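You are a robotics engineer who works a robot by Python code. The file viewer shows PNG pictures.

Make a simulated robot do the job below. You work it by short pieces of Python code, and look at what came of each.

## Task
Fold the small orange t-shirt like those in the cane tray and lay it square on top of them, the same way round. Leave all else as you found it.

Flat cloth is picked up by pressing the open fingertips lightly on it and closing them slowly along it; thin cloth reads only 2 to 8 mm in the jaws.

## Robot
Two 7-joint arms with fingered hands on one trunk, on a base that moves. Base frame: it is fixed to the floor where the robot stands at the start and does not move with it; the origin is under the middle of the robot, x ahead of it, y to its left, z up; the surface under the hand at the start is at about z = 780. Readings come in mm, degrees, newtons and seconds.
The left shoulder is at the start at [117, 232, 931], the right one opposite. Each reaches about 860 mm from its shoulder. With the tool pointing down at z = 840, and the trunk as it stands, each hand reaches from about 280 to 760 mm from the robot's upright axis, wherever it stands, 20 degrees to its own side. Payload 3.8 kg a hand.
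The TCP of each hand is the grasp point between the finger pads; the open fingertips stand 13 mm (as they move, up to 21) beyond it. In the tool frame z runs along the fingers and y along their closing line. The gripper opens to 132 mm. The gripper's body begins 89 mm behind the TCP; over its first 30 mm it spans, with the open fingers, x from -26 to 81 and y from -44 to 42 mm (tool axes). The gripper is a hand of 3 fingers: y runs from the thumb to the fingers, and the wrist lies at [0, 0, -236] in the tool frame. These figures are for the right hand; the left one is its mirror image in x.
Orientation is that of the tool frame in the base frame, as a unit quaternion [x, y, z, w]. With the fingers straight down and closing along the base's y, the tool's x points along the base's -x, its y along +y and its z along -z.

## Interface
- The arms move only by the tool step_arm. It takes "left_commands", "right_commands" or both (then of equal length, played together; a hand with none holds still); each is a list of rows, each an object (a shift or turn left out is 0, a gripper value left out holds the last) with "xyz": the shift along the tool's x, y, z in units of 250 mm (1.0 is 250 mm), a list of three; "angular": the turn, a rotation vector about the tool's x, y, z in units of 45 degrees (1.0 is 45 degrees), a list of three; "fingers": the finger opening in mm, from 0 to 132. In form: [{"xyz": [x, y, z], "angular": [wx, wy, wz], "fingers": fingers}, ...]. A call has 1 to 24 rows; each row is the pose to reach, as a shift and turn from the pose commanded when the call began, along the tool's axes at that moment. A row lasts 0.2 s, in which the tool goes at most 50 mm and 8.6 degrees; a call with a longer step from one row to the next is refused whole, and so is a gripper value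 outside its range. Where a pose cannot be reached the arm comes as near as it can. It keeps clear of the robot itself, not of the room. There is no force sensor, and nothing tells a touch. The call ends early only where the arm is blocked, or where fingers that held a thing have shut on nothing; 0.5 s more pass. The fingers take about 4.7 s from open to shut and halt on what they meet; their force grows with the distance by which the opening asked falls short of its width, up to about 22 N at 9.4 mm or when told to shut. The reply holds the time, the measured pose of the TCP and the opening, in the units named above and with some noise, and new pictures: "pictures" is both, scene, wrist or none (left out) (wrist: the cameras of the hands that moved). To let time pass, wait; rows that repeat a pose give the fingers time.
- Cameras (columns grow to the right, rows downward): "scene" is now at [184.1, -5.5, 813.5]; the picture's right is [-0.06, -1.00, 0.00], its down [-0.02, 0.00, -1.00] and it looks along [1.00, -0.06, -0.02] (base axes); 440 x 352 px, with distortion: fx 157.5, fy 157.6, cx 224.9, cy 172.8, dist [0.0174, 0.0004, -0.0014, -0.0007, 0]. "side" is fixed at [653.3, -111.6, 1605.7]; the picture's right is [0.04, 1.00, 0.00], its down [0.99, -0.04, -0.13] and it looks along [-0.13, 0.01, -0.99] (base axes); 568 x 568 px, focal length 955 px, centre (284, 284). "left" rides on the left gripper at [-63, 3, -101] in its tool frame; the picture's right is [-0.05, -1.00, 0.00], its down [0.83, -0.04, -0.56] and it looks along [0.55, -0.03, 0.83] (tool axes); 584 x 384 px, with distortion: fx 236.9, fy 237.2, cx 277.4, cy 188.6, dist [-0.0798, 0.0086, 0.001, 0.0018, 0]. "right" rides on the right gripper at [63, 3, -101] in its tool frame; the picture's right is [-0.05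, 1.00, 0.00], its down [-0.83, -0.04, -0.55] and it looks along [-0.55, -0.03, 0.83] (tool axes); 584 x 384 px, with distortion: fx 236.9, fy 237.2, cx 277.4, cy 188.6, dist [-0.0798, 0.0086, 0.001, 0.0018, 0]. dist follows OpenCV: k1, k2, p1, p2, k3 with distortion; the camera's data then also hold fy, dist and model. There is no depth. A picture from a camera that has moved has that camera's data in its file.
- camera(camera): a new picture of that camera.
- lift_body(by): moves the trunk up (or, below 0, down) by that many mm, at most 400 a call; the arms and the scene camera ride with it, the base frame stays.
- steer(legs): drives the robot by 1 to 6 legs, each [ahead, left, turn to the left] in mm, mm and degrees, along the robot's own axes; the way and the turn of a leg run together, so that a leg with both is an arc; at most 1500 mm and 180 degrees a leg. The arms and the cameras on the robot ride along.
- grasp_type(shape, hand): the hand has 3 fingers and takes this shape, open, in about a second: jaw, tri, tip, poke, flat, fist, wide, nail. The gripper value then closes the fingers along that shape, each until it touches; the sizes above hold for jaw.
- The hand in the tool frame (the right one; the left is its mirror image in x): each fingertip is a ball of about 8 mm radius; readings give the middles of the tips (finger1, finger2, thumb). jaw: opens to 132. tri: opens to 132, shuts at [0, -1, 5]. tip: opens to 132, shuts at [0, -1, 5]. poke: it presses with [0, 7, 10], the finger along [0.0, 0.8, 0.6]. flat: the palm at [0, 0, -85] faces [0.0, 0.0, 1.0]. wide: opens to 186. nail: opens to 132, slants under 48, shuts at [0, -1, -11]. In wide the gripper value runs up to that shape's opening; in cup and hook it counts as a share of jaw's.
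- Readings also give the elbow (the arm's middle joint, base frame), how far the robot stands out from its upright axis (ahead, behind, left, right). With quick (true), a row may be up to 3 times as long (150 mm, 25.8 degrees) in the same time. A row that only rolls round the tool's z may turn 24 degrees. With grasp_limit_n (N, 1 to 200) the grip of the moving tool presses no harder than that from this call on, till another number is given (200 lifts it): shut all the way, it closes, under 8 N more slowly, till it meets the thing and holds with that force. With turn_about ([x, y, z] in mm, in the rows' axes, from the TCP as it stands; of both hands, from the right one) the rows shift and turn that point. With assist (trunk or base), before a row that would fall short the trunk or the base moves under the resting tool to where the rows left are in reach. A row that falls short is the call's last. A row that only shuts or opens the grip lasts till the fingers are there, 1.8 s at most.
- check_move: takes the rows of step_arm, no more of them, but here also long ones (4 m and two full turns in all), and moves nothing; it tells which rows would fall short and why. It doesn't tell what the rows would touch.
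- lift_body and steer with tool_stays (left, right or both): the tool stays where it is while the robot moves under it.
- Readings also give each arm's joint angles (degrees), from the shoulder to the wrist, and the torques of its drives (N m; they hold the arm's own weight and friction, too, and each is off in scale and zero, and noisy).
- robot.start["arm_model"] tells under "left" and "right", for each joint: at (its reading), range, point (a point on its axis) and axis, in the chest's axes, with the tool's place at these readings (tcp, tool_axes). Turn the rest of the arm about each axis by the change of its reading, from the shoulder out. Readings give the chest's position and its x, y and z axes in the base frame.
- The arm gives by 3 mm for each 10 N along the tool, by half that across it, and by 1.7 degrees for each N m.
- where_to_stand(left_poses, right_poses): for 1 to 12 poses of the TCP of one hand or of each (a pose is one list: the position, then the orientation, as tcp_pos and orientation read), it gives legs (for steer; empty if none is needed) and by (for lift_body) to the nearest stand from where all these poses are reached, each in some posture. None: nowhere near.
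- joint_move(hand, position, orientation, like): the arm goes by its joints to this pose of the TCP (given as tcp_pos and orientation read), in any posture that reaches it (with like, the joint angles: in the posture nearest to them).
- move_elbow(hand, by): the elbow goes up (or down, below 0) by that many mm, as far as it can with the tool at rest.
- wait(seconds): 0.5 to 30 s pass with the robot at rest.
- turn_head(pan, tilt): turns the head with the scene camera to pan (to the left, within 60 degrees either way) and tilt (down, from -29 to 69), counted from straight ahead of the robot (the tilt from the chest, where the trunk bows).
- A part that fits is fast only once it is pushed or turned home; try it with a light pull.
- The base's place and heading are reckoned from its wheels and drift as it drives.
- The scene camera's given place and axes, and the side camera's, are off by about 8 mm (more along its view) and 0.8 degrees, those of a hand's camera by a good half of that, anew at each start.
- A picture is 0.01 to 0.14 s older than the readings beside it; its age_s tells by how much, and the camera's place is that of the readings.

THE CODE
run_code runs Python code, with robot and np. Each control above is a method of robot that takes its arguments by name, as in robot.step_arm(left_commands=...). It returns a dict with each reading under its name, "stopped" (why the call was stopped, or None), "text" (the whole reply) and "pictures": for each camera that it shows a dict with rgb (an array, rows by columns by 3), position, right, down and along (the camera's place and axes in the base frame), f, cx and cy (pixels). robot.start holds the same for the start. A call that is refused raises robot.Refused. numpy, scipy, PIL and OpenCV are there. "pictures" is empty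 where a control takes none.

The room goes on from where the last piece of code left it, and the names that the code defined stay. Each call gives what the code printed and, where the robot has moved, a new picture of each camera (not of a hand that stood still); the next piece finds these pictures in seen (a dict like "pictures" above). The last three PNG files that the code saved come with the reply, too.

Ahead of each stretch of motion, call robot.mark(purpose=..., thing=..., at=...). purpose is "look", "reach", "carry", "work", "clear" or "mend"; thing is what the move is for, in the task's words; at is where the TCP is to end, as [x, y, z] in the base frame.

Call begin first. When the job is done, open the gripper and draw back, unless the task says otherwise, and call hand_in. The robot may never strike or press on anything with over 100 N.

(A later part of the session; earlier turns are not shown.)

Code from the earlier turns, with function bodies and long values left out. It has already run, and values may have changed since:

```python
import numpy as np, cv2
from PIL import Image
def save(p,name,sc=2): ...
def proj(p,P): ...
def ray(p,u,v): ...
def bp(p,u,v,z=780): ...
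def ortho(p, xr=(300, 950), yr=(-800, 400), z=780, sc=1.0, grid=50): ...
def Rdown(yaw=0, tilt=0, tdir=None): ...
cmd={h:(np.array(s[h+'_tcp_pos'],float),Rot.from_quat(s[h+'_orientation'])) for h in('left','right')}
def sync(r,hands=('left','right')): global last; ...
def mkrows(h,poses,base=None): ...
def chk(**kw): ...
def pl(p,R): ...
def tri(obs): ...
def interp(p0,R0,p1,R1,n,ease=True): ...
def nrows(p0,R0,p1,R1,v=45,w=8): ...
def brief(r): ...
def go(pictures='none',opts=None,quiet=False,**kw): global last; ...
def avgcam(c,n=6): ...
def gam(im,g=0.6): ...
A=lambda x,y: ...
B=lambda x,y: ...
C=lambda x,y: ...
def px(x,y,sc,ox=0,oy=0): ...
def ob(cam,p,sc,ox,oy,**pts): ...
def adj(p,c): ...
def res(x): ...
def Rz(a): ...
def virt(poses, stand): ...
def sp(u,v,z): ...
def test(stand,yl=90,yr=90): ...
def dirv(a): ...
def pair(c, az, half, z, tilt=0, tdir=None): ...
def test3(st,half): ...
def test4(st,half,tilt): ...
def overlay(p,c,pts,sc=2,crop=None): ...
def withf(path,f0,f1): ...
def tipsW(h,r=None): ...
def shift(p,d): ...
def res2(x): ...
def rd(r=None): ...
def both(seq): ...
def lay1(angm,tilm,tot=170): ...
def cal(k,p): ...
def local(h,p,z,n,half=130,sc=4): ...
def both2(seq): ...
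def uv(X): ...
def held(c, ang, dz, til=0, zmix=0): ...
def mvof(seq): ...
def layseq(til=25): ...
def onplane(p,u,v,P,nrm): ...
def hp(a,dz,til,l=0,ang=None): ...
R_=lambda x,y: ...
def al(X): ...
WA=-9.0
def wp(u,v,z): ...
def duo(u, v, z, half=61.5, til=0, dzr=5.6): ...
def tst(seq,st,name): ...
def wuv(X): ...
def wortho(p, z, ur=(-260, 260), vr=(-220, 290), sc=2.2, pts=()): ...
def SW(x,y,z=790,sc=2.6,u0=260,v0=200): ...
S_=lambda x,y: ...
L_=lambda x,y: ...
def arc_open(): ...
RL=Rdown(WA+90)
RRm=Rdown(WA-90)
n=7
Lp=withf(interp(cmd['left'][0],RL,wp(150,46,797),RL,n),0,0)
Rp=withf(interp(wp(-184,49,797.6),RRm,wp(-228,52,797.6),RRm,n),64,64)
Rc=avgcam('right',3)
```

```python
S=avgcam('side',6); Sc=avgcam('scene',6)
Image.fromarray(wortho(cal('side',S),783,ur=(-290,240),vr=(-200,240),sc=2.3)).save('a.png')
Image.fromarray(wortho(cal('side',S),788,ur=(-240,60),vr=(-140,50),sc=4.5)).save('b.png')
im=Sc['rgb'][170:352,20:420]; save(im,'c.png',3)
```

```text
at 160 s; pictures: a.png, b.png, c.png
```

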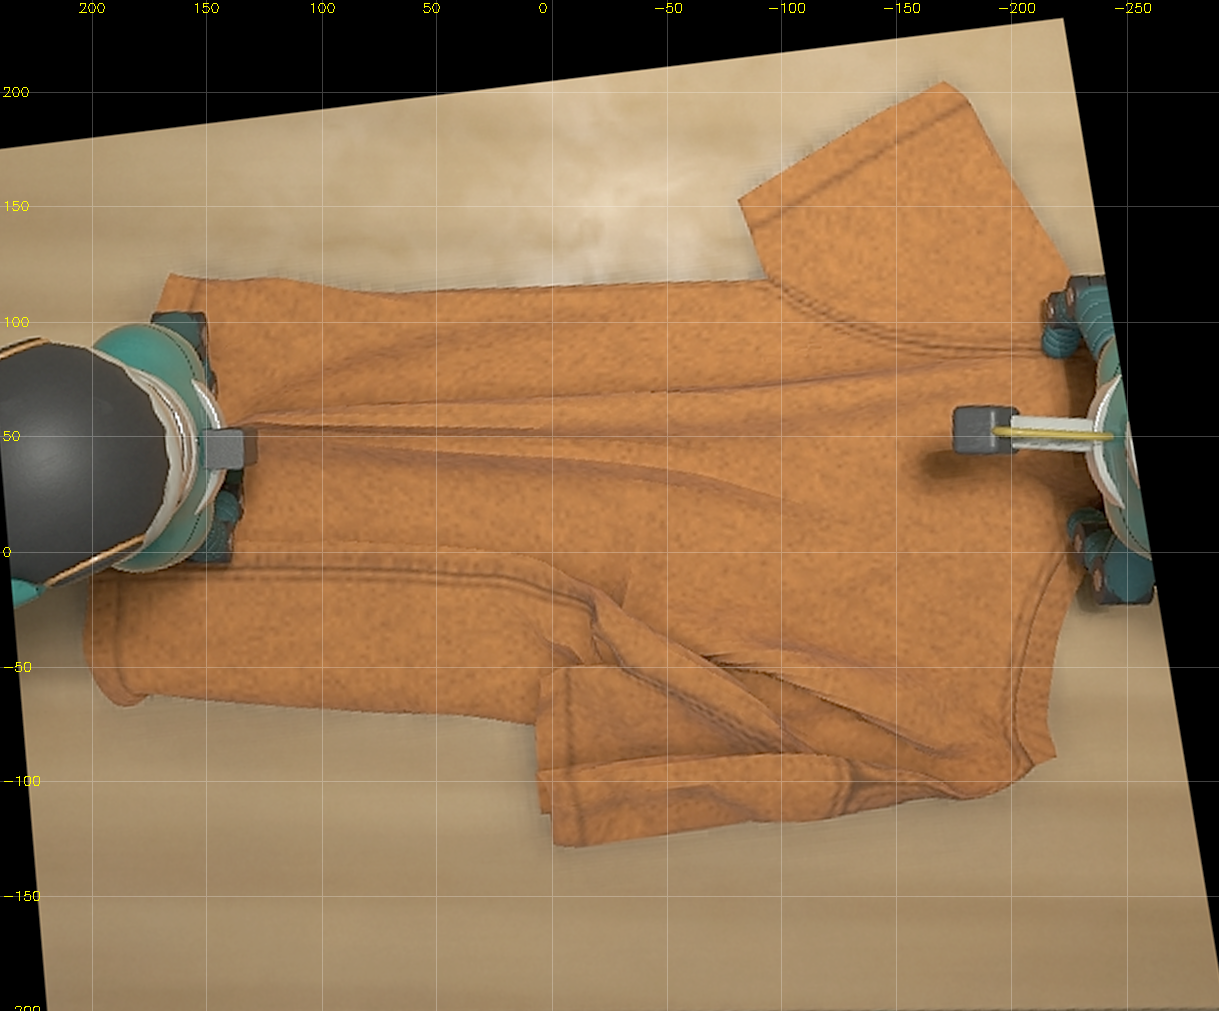

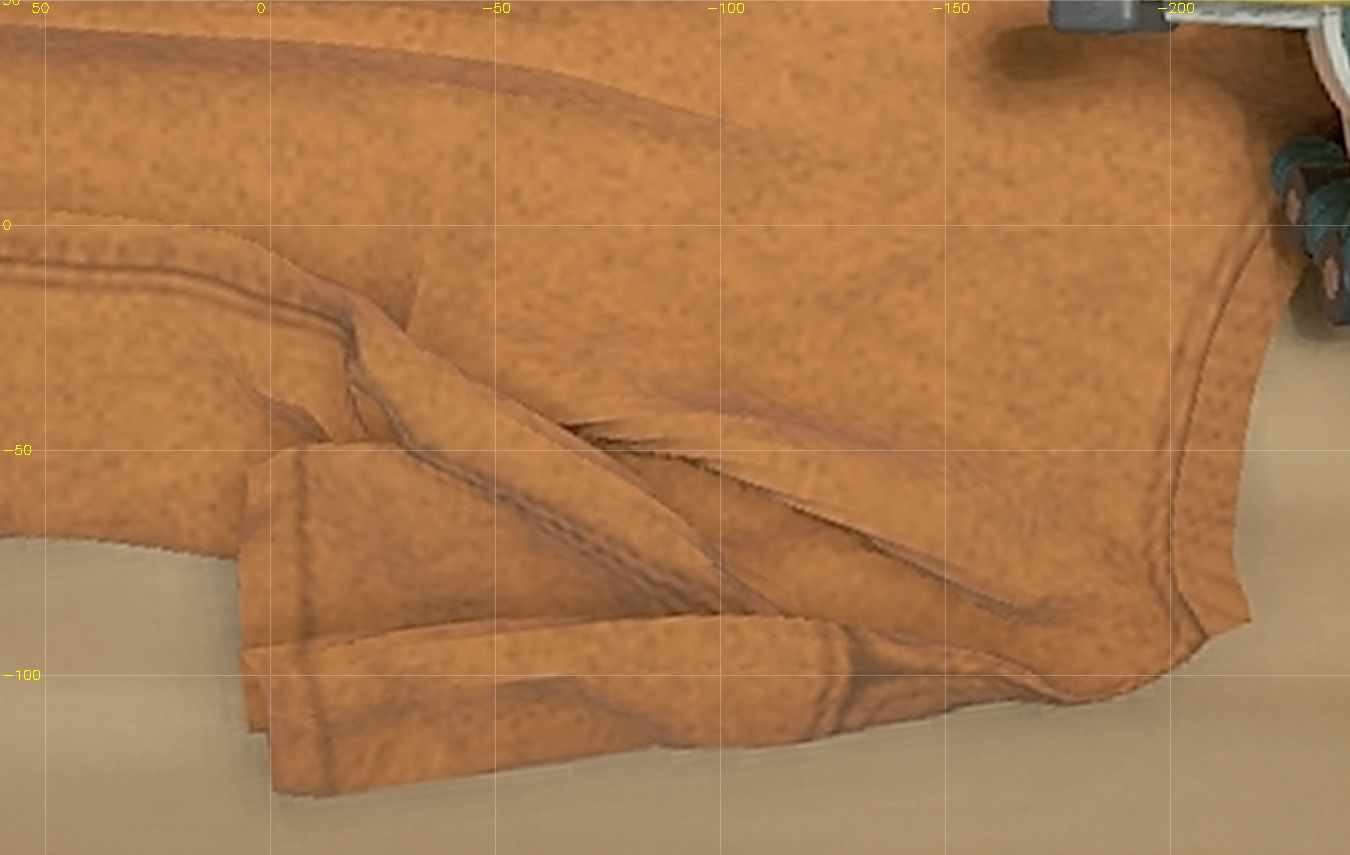

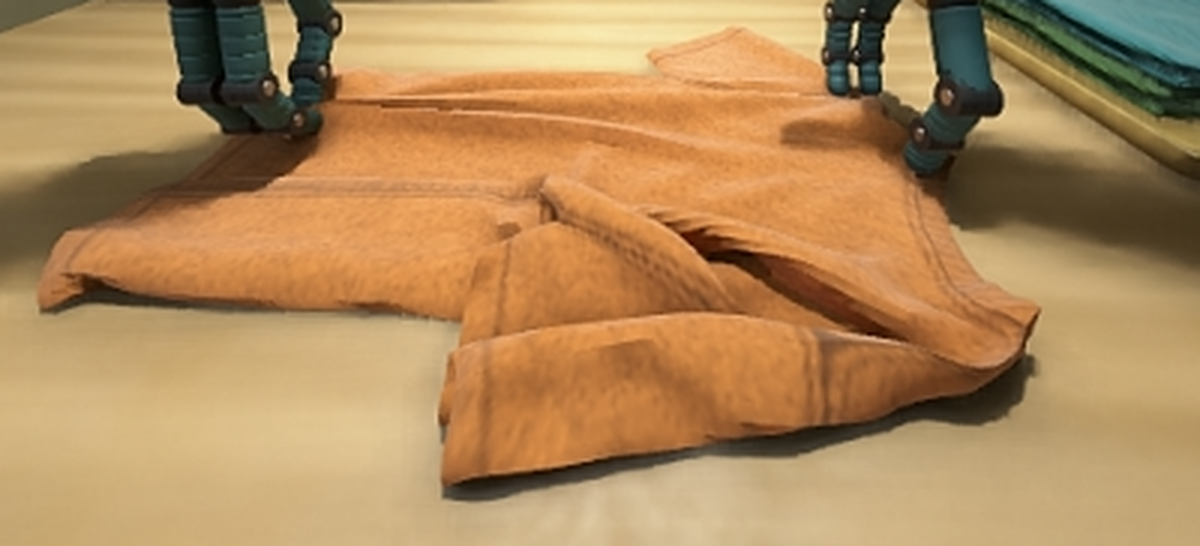

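```python
RS=Rdown(WA-105)
robot.mark(purpose='mend',thing='orange t-shirt far sleeve',at=[float(x) for x in wp(-159,154,795)])
p0=cmd['right'][0]; p1=wp(-159,154,816)
n=9
path=[]
for i in range(1,n+1):
    t=i/n; s=max(0,(t-0.15)/0.85); s=0.4*s+0.6*(3*s*s-2*s**3)
    p=p0*(1-s)+p1*s; p[2]=p0[2]+(p1[2]-p0[2])*t+26*np.sin(np.pi*t**0.7)
    path.append((p,Rdown(WA-90-15*s)))
print(chk(right=withf(path,64,45)))
r=go(right=withf(path,64,45),quiet=True); rd()
Rc=avgcam('right',4)
Image.fromarray(wortho(cal('right',Rc),783,ur=(-300,-40),vr=(-30,240),sc=4,pts=tipsW('right'))).save('a.png')
S=avgcam('side',4)
Image.fromarray(wortho(cal('side',S),783,ur=(-290,240),vr=(-200,240),sc=2)).save('b.png')
```

```text
every row is in reach
right fingertips at the last pose, as now bent (base frame): [[748.0, -286.0, 811.0], [739.0, -308.0, 811.0], [670.0, -264.0, 812.0]]
left dz 1.0 z 798.0 gap 8.1 tips [[-12.5, 9.5, 4.0], [11.9, 9.3, 3.9], [0.0, -7.0, 0.7]] tq [10.62, 4.39, 8.27, 0.45, -0.01, -0.01, -0.09]
right dz 0.3 z 816.3 gap 44.8 tips [[11.8, 30.1, 4.7], [-11.4, 30.0, 5.2], [0.0, -31.8, 3.8]] tq [18.14, 4.08, 5.58, -1.98, 0.06, -0.01, -0.07]
at 163 s; pictures: scene, right, side, a.png, b.png
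```

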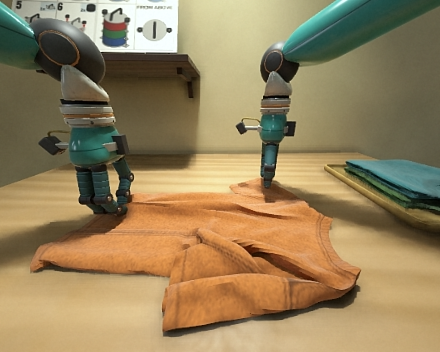

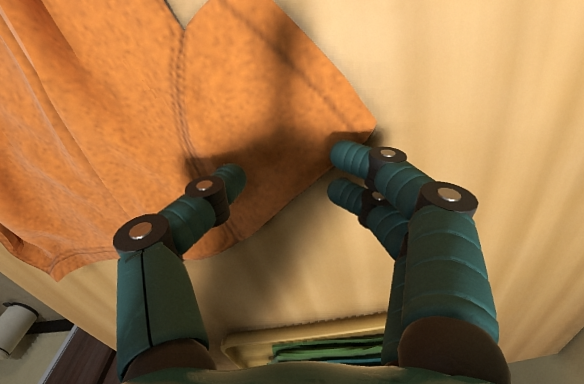

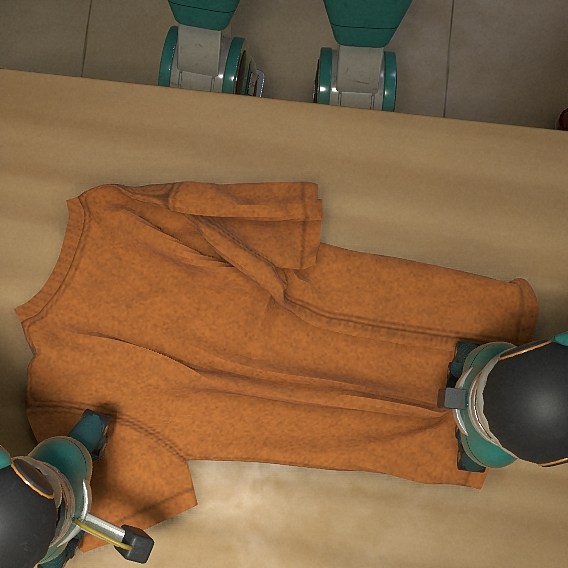

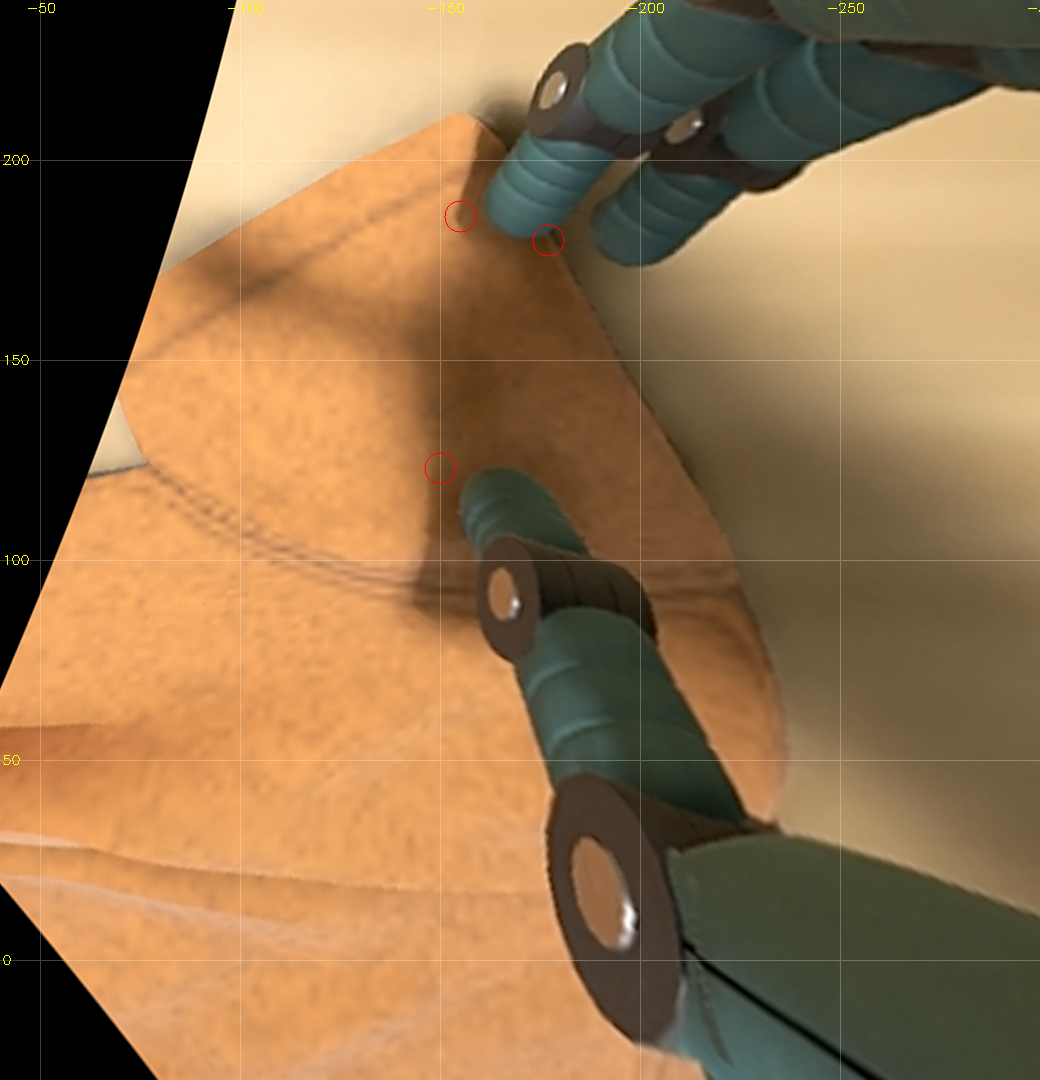

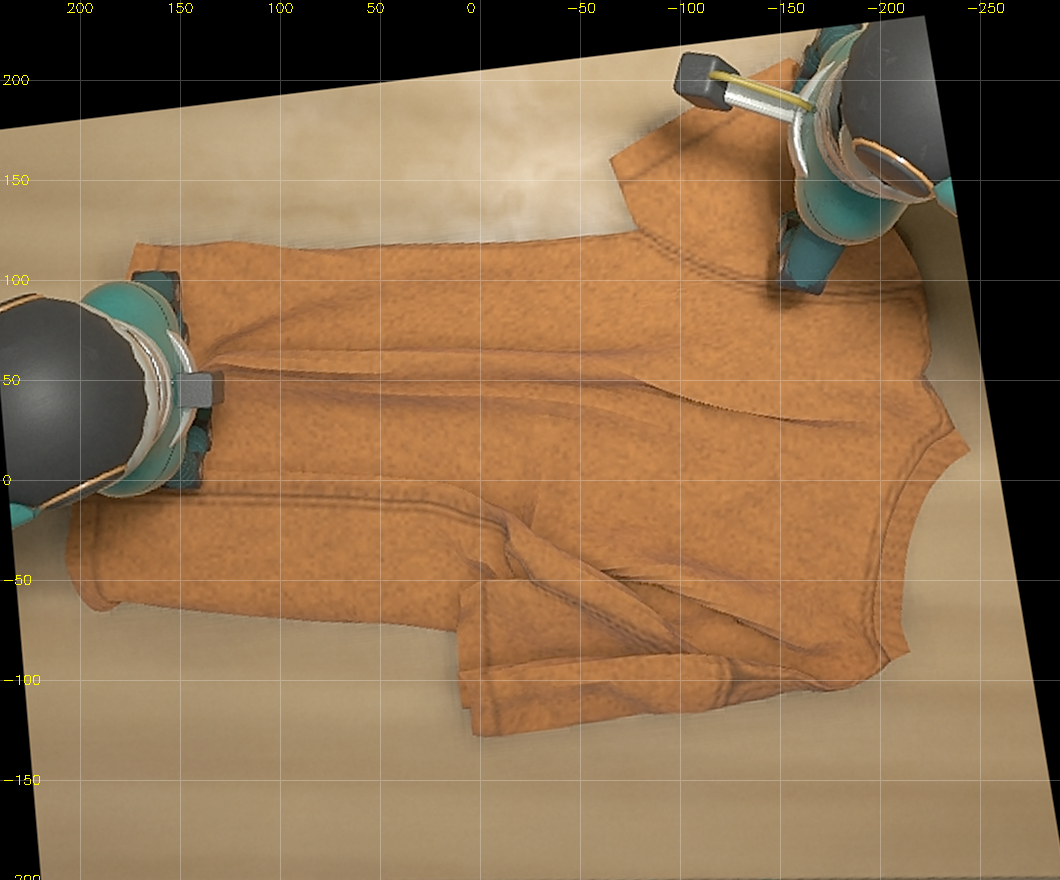

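```python
pp=wp(-142,159,794.5)
path=interp(cmd['right'][0],RS,wp(-142,159,803),RS,3)+interp(wp(-142,159,803),RS,pp,RS,2)+[(pp,RS)]
r=go(right=withf(path,45,45),quiet=True); rd()
r=go(right=[(pp,RS,f) for f in list(np.linspace(41,0,11))+[0,0]],quiet=True); rd()
```

```text
left dz 0.8 z 797.8 gap 8.1 tips [[-12.5, 9.5, 4.0], [11.9, 9.3, 3.9], [0.0, -7.0, 0.7]] tq [9.9, 3.09, 7.92, 0.42, -0.11, 0.05, 0.0]
right dz 3.3 z 797.8 gap 45.1 tips [[11.8, 30.1, 4.7], [-11.4, 30.0, 5.2], [0.0, -31.8, 3.8]] tq [15.32, 2.71, 4.22, -1.27, 0.23, 0.2, -0.09]
left dz 0.9 z 797.9 gap 8.1 tips [[-12.5, 9.5, 4.0], [11.9, 9.3, 3.9], [0.0, -7.0, 0.7]] tq [10.74, 3.64, 7.34, 0.47, -0.19, 0.07, 0.01]
right dz 1.5 z 796.0 gap 7.8 tips [[12.1, 8.2, 3.3], [-11.6, 8.4, 3.0], [-0.8, -5.5, 1.4]] tq [16.77, 4.23, 4.6, -1.13, 0.04, 0.06, -0.03]
at 167 s; pictures: scene, right, side
```

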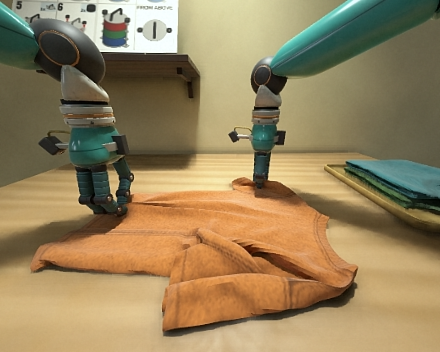

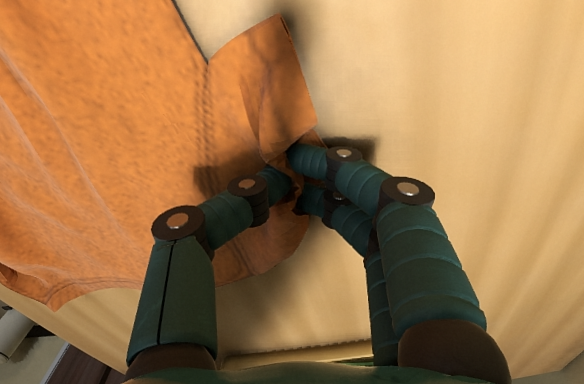

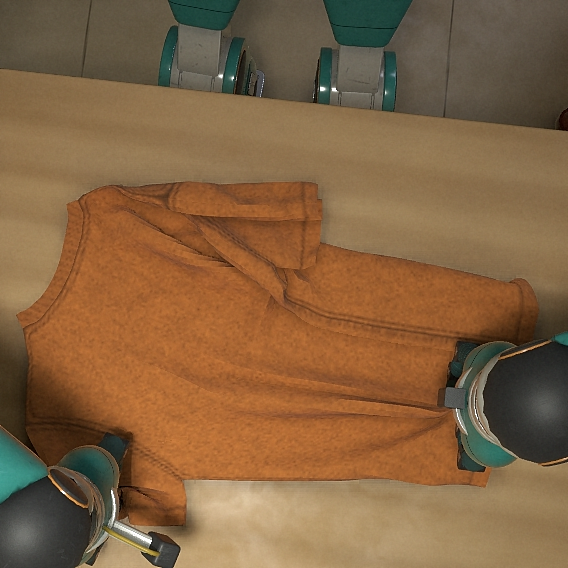

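```python
robot.mark(purpose='mend',thing='orange t-shirt',at=[float(x) for x in wp(-128,243,804)])
n=8
Rp=interp(cmd['right'][0],RS,wp(-128,243,804),RS,n)
Rp=[(np.array([q[0][0],q[0][1],min(804,794.5+5*(i+1))]),q[1],0) for i,q in enumerate(Rp)]
Lp=withf(interp(cmd['left'][0],RL,wp(146,92,797),RL,n),0,0)
print(chk(left=Lp,right=Rp))
r=go(left=Lp,right=Rp,quiet=True); rd()
S=avgcam('side',4)
Image.fromarray(wortho(cal('side',S),783,ur=(-290,240),vr=(-200,240),sc=2.2)).save('b.png')
```

```text
every row is in reach
left fingertips at the last pose, as now bent (base frame): [[686.0, 43.0, 793.0], [682.0, 20.0, 793.0], [700.0, 29.0, 796.0]]
right fingertips at the last pose, as now bent (base frame): [[812.0, -256.0, 801.0], [802.0, -278.0, 801.0], [794.0, -262.0, 803.0]]
left dz 0.8 z 797.8 gap 8.1 tips [[-12.5, 9.5, 4.0], [11.9, 9.3, 3.9], [0.0, -7.0, 0.7]] tq [11.28, 4.75, 8.01, 0.41, -0.29, -0.07, 0.01]
right dz -0.1 z 803.9 gap 7.6 tips [[12.1, 8.2, 3.3], [-11.6, 8.4, 3.0], [-0.8, -5.5, 1.4]] tq [20.12, 4.63, 2.75, -2.3, -0.11, 0.19, -0.06]
at 170 s; pictures: scene, right, left, side, b.png
```

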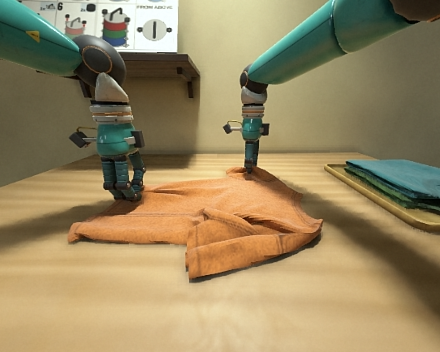

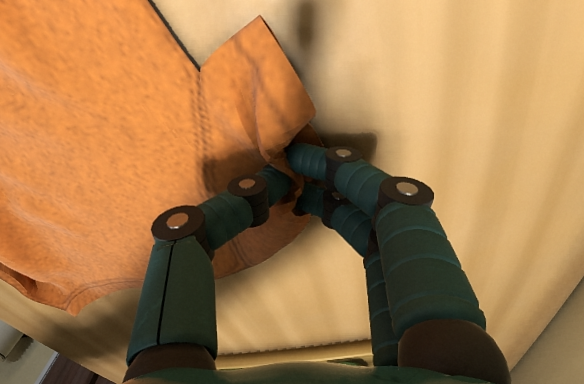

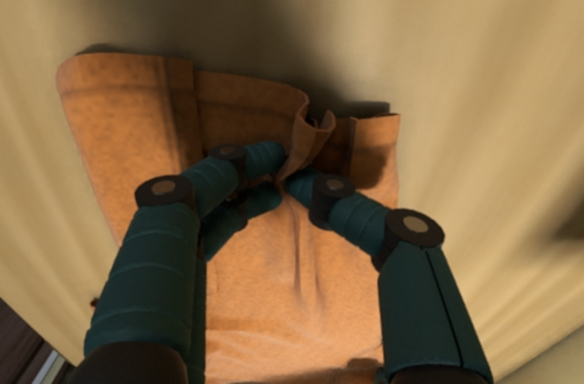

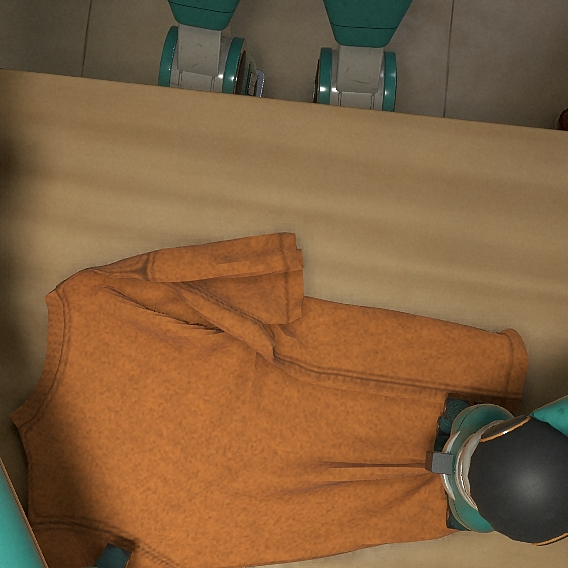

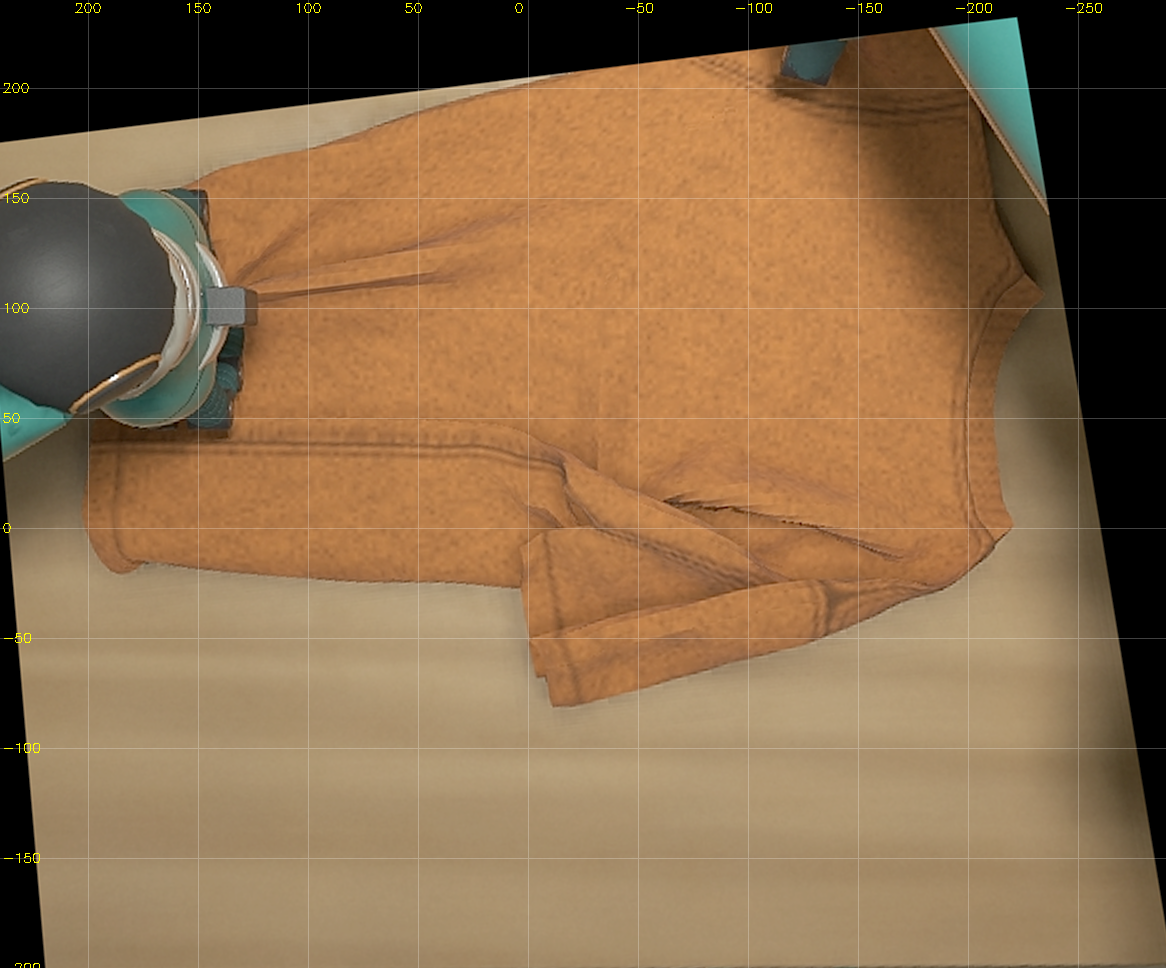

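```python
robot.mark(purpose='mend',thing='orange t-shirt near sleeve',at=[float(x) for x in wp(-112,58,792)])
n=12
Lp=[(wp(146,92,793),RL,0),(wp(146,92,791.3),RL,0)]+[(wp(146,92+12*(i+1)/n,791.3),RL,8+58*(i+1)/n) for i in range(n)]+[(wp(146,104,791.3),RL,66)]
r=go(left=Lp,quiet=True); rd()
RU=Rdown(WA)
p0=cmd['left'][0]; p1=wp(-112,60,818)
n=14; path=[]
for i in range(1,n+1):
    t=i/n; s=max(0,(t-0.1)/0.9); e=0.6*s+0.4*(3*s*s-2*s**3)
    p=p0*(1-e)+p1*e; p[2]=p0[2]+(p1[2]-p0[2])*t+40*np.sin(np.pi*t**0.65)
    path.append((p,Rdown(WA+90-90*s)))
path=withf(path,66,70)
print(chk(left=path))
sw=[(wp(-112-10*(i/10),60-24*i,792),RU) for i in range(0,11)]
print(chk(left=path[-1:]+sw))
```

```text
left dz 1.0 z 792.3 gap 68.3 tips [[-11.6, 43.5, 6.2], [12.0, 42.3, 6.2], [-0.1, -42.1, 3.3]] tq [11.03, 4.69, 7.45, 0.35, -0.02, 0.22, -0.06]
right dz -0.2 z 803.8 gap 7.6 tips [[12.1, 8.2, 3.3], [-11.6, 8.4, 3.0], [-0.8, -5.5, 1.4]] tq [20.21, 4.65, 2.78, -2.14, -0.03, 0.1, -0.04]
every row is in reach
left fingertips at the last pose, as now bent (base frame): [[640.0, -178.0, 812.0], [616.0, -177.0, 812.0], [615.0, -261.0, 814.0]]
every row is in reach
left fingertips at the last pose, as now bent (base frame): [[402.0, -151.0, 786.0], [377.0, -149.0, 786.0], [376.0, -234.0, 788.0]]
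at 173 s; pictures: scene, left, side
```

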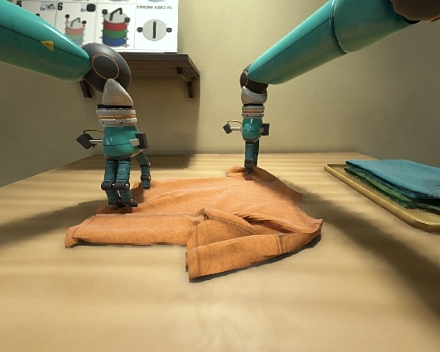

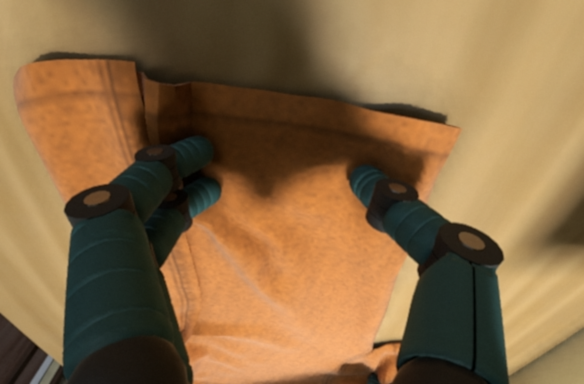

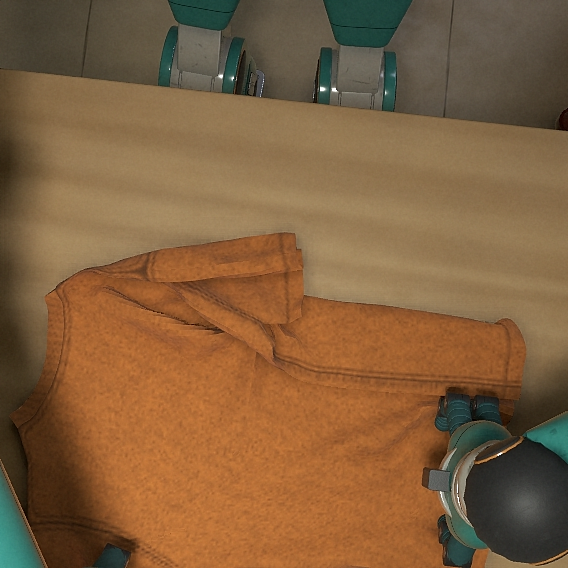

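```python
path2=path+[(wp(-112,58,804),RU,70),(wp(-112,56,794),RU,70),(wp(-112,54,791.6),RU,70),(wp(-112,54,791.6),RU,70)]
r=go(left=path2,quiet=True); rd()
sw=withf(interp(cmd['left'][0],RU,wp(-120,-30,791.8),RU,9),70,70)
r=go(left=sw,quiet=True); rd()
Lc=avgcam('left',3); save(gam(Lc['rgb'],0.75),'b.png',2)
```

```text
left dz 0.5 z 792.1 gap 68.9 tips [[-12.7, 41.8, 5.0], [12.0, 41.2, 5.1], [-0.1, -43.5, 4.3]] tq [12.23, 2.99, 7.04, 0.57, 0.02, 0.16, -0.03]
right dz 0.1 z 804.1 gap 7.6 tips [[12.1, 8.2, 3.3], [-11.6, 8.4, 3.0], [-0.8, -5.5, 1.4]] tq [20.11, 4.65, 2.81, -2.15, -0.01, 0.09, -0.03]
left dz 1.7 z 793.5 gap 68.0 tips [[-12.7, 41.8, 5.0], [12.0, 43.3, 4.7], [-0.1, -43.5, 4.3]] tq [9.5, -0.97, 6.32, 5.37, 2.04, -0.63, -0.25]
right dz -1.3 z 802.7 gap 4.8 tips [[11.5, 6.2, 4.6], [-12.1, 7.5, 4.0], [-0.6, -6.9, 1.8]] tq [23.16, 7.08, 2.97, -4.23, -1.02, 2.39, -0.05]
at 179 s; pictures: scene, right, left, side, b.png
```

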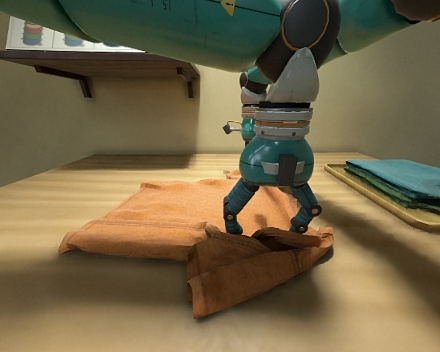

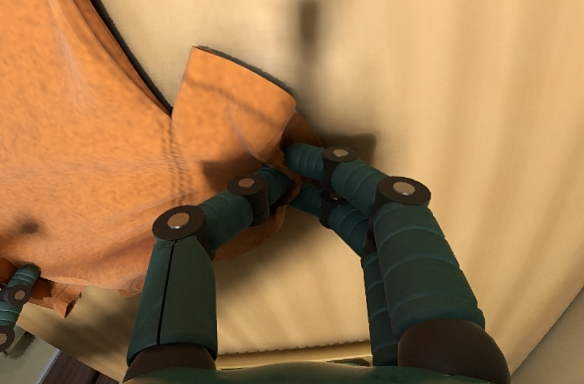

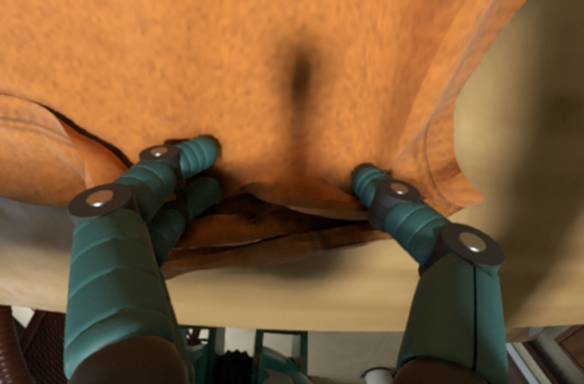

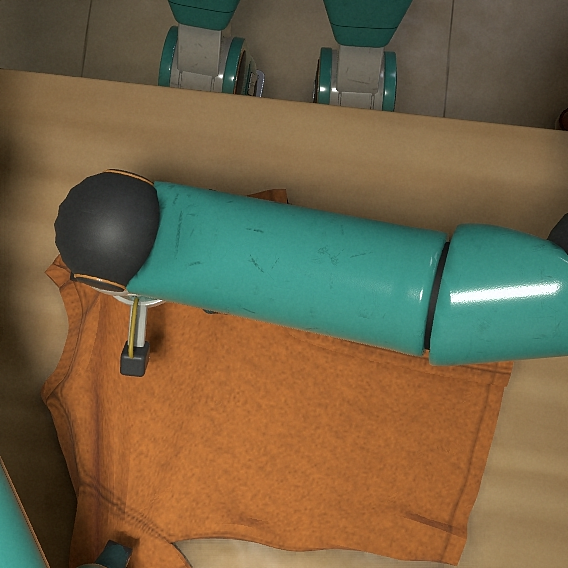

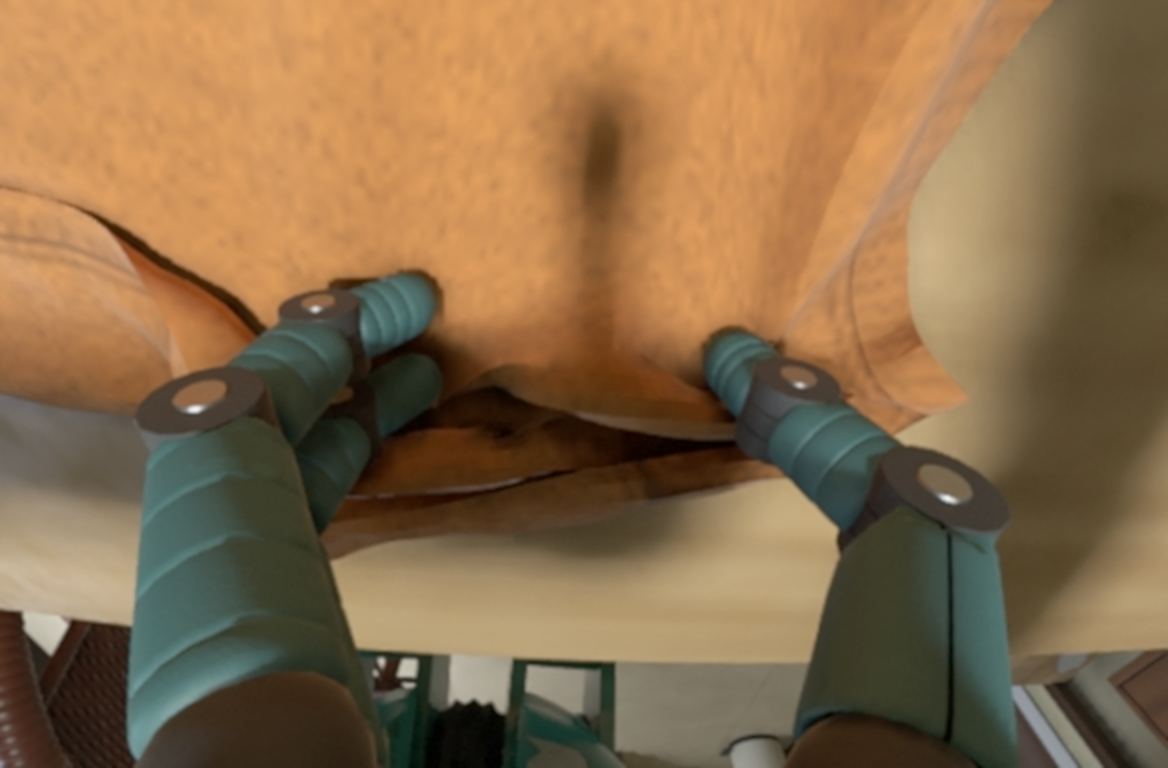

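```python
sw=[(wp(-120,-30,793.4),RU,70)]+withf(interp(wp(-120,-30,793.4),RU,wp(-122,-80,793.2),RU,7),70,70)
r=go(left=sw,quiet=True); rd()
Lc=avgcam('left',3); save(gam(Lc['rgb'],0.75),'b.png',2)
```

```text
left dz 1.4 z 794.6 gap 69.4 tips [[-12.4, 43.3, 5.3], [12.0, 43.3, 4.7], [0.5, -44.4, 3.7]] tq [7.59, -5.19, 8.35, 9.28, 3.84, -2.4, -0.9]
right dz -2.5 z 801.5 gap 0.6 tips [[12.3, -5.0, -1.0], [-11.8, -4.9, -1.1], [-0.3, -12.4, 4.8]] tq [26.23, 7.4, 3.66, -6.14, -1.61, 4.83, 0.07]
at 182 s; pictures: scene, right, left, side, b.png
```

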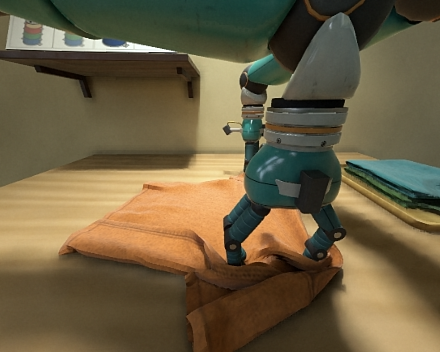

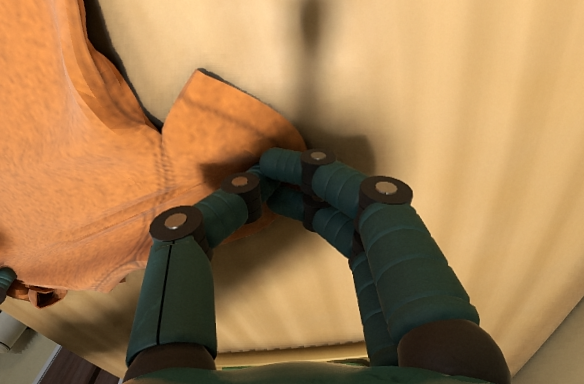

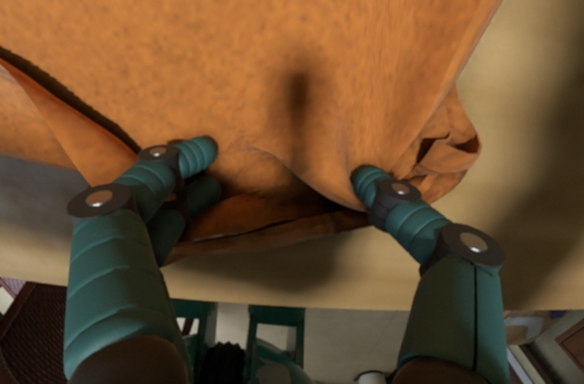

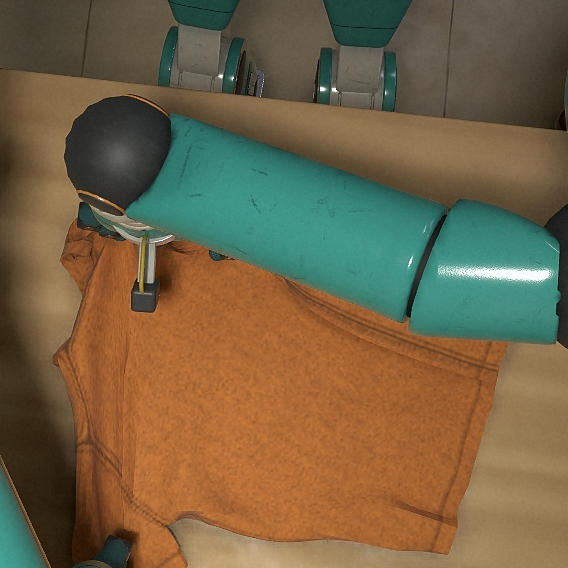

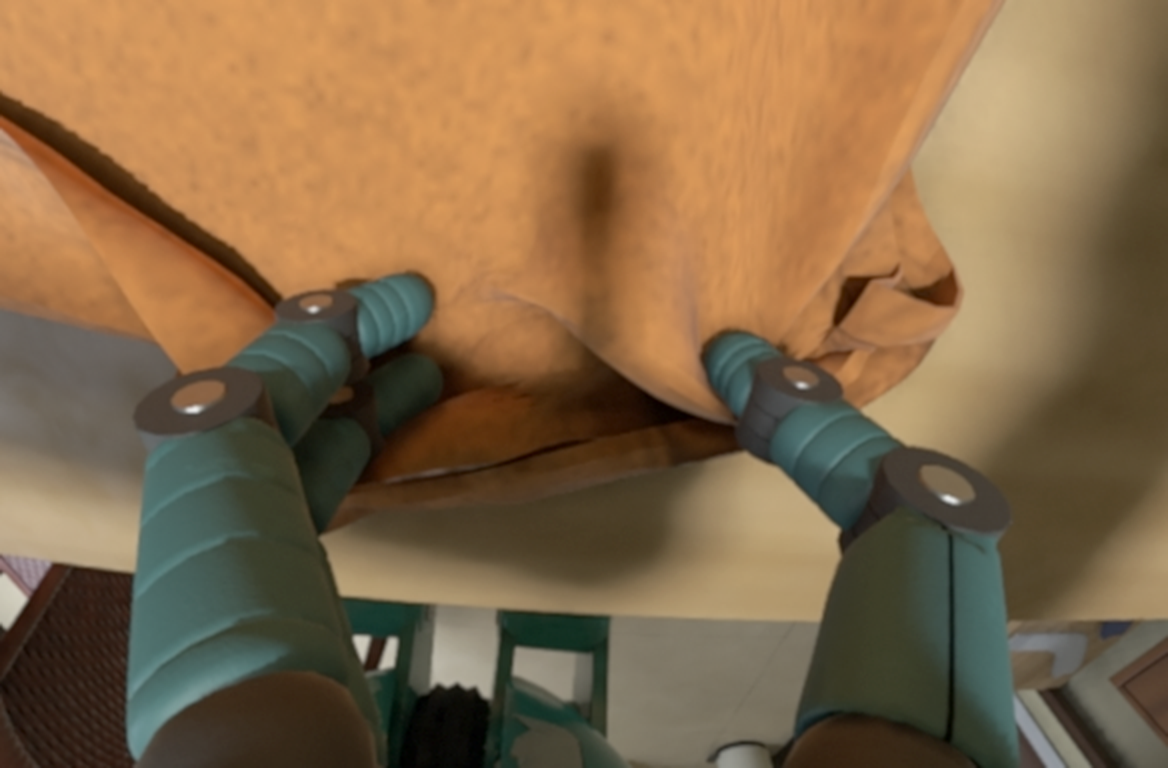

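```python
robot.mark(purpose='mend',thing='orange t-shirt near sleeve',at=[float(x) for x in wp(-95,10,850)])
sw=withf(interp(cmd['left'][0],RU,wp(-119,-8,794.5),RU,6),70,70)
r=go(left=sw,quiet=True); rd()
sw=withf(interp(cmd['left'][0],RU,wp(-112,5,850),RU,5),70,70)
r=go(left=sw,quiet=True); rd()
Lc=avgcam('left',3); save(gam(Lc['rgb'],0.75),'b.png',2)
Sc=avgcam('scene',4); im=Sc['rgb'][150:352,20:420]; save(im,'c.png',3)
```

```text
left dz -0.1 z 794.4 gap 70.6 tips [[-12.4, 43.3, 5.3], [12.1, 41.5, 4.7], [0.3, -45.2, 4.7]] tq [11.67, 2.29, 8.4, 1.98, 0.19, -0.14, -0.16]
right dz 0.0 z 804.0 gap 0.0 tips [[11.8, -4.2, 0.5], [-11.8, -1.8, 0.8], [-0.3, -5.2, 2.9]] tq [21.44, 4.67, 2.85, -2.42, -0.16, 0.66, 0.01]
!!! time: 184.5
left_tcp_pos: [562.1, -212.6, 829.8]
left_orientation: [0.077, 0.997, 0.001, -0.003]
left_finger_gap: 70.6
left_shape: jaw
left_fingertips: [[-12.4, 43.3, 5.3], [12.1, 41.5, 4.7], [0.3, -45.2, 4.7]]
left_joint angles: [109.3, 28.8, -84.1, 96.6, -91.0, 79.8, 1.2]
left_joint torques: [12.33, 3.2, 8.31, 1.53, 0.2, -0.02, -0.09]
left_elbow: [585.0, 80.1, 1120.1]
right_tcp_pos: [799.3, -264.1, 804.3]
right_orientation: [0.838, 0.546, 0.0, 0.0]
right_finger_gap: 0.0
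right_shape: jaw
right_fingertips: [[11.8, -4.2, 0.5], [-11.8, -1.8, 0.8], [-0.3, -5.2, 2.9]]
right_joint angles: [108.5, 18.9, -94.3, 26.4, 106.9, -77.8, 43.8]
right_joint torques: [20.36, 4.56, 2.86, -2.28, -0.1, 0.39, -0.02]
right_elbow: [515.0, -337.9, 1094.9]
left joints allow a turn about the tool's z of: [170.0, -170.0]
trunk travel left (down, up): [-414.0, 68.0]
robot x, y, heading: [154.6, -90.1, -8.7]
stands out: [710.0, 280.0, 320.0, 300.0]
chest position: [183.1, -96.8, 1116.1]
chest axes: [[0.9171, -0.144, -0.3718], [0.1551, 0.9879, -0.0001], [0.3673, -0.0576, 0.9283]]
head pan, tilt: [0.0, 22.1]
stopped in row 4 (left hand): the held thing left the tool; the commanded pose is now the measured one
left dz 0.0 z 829.8 gap 70.6 tips [[-12.4, 43.3, 5.3], [12.1, 41.5, 4.7], [0.3, -45.2, 4.7]] tq [12.33, 3.2, 8.31, 1.53, 0.2, -0.02, -0.09]
right dz 0.3 z 804.3 gap 0.0 tips [[11.8, -4.2, 0.5], [-11.8, -1.8, 0.8], [-0.3, -5.2, 2.9]] tq [20.36, 4.56, 2.86, -2.28, -0.1, 0.39, -0.02]
at 185 s; pictures: scene, right, left, side, b.png, c.png
```

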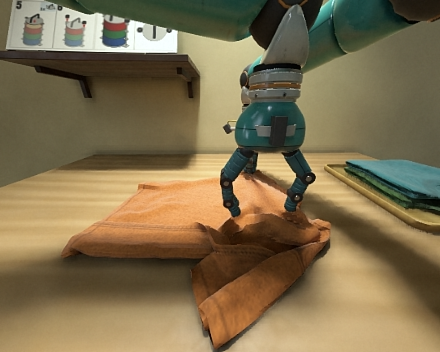

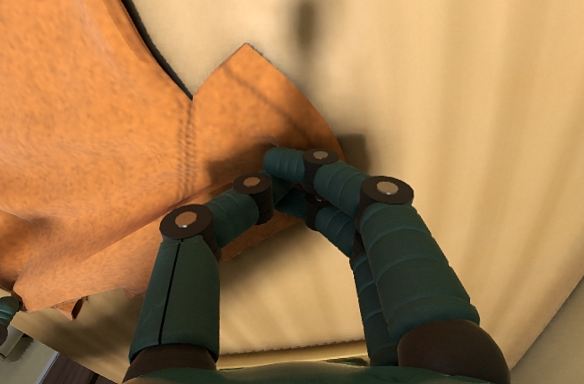

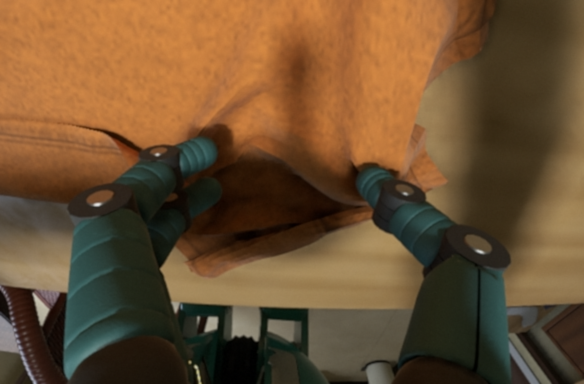

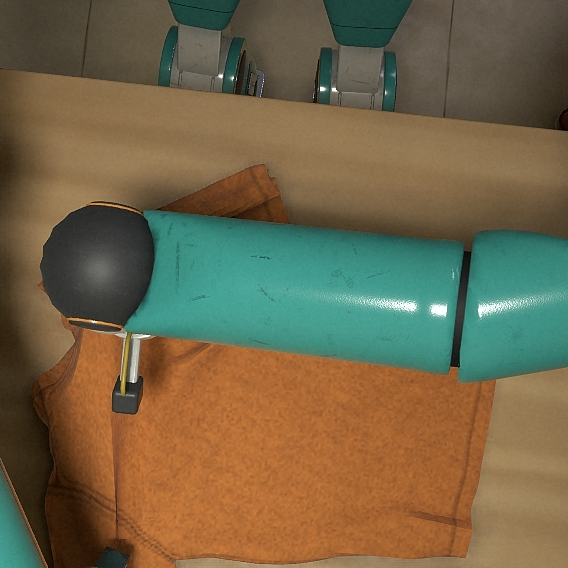

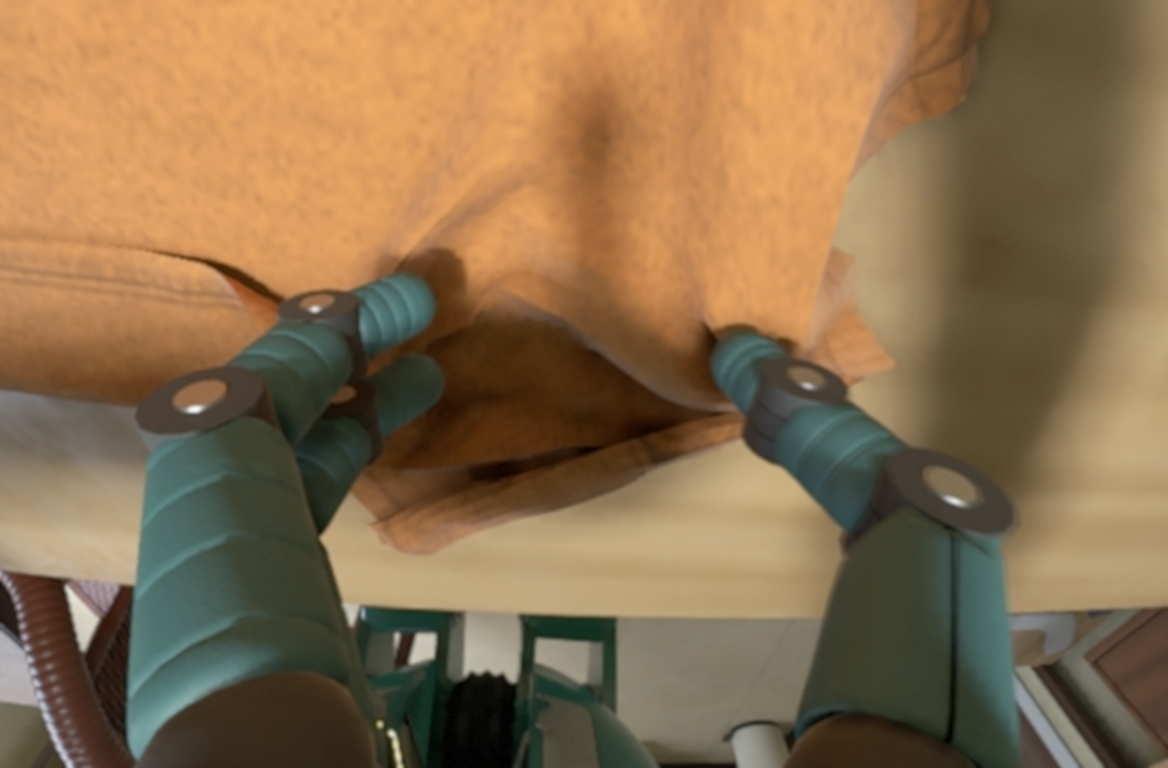

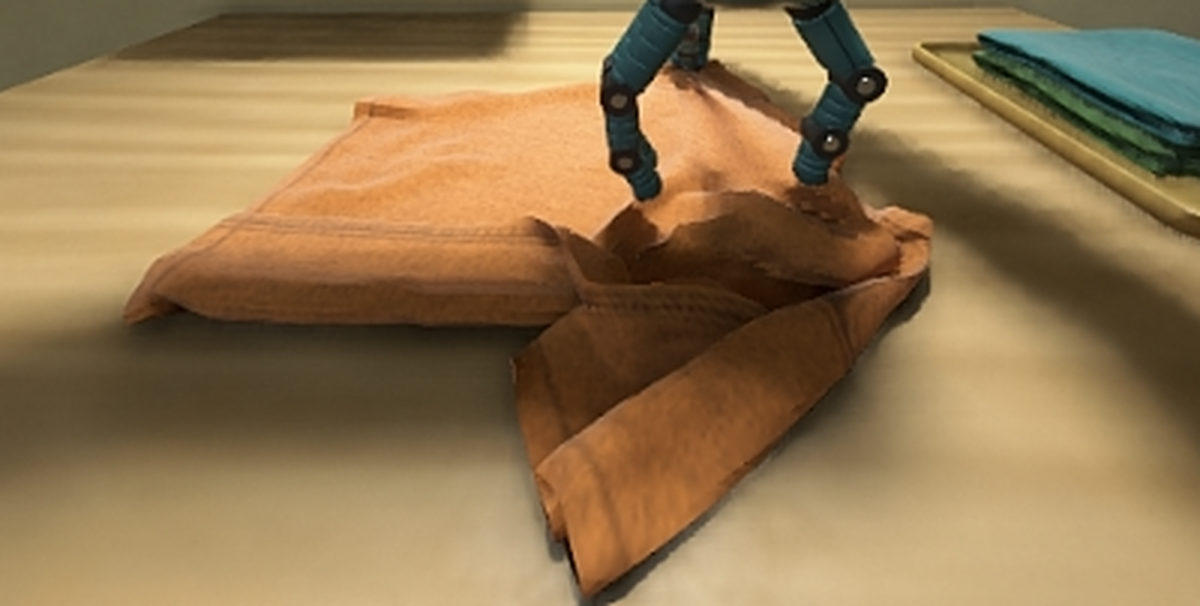

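```python
Sc=avgcam('scene',8); Lc=avgcam('left',6); Rc=avgcam('right',6)
save(gam(Sc['rgb'][160:290,190:350],0.7),'a.png',7)
save(gam(Lc['rgb'][80:290,120:460],0.6),'b.png',4)
save(gam(Rc['rgb'][30:330,0:420],0.6),'c.png',3)
print([wuv(t) for t in tipsW('left')],[wuv(t) for t in tipsW('right')])
```

```text
[array([-71.,  12., 824.]), array([-73., -12., 825.]), array([-159.,   -0.,  825.])] [array([-115.,  241.,  804.]), array([-139.,  238.,  804.]), array([-127.,  237.,  801.])]
at 185 s; pictures: a.png, b.png, c.png
```

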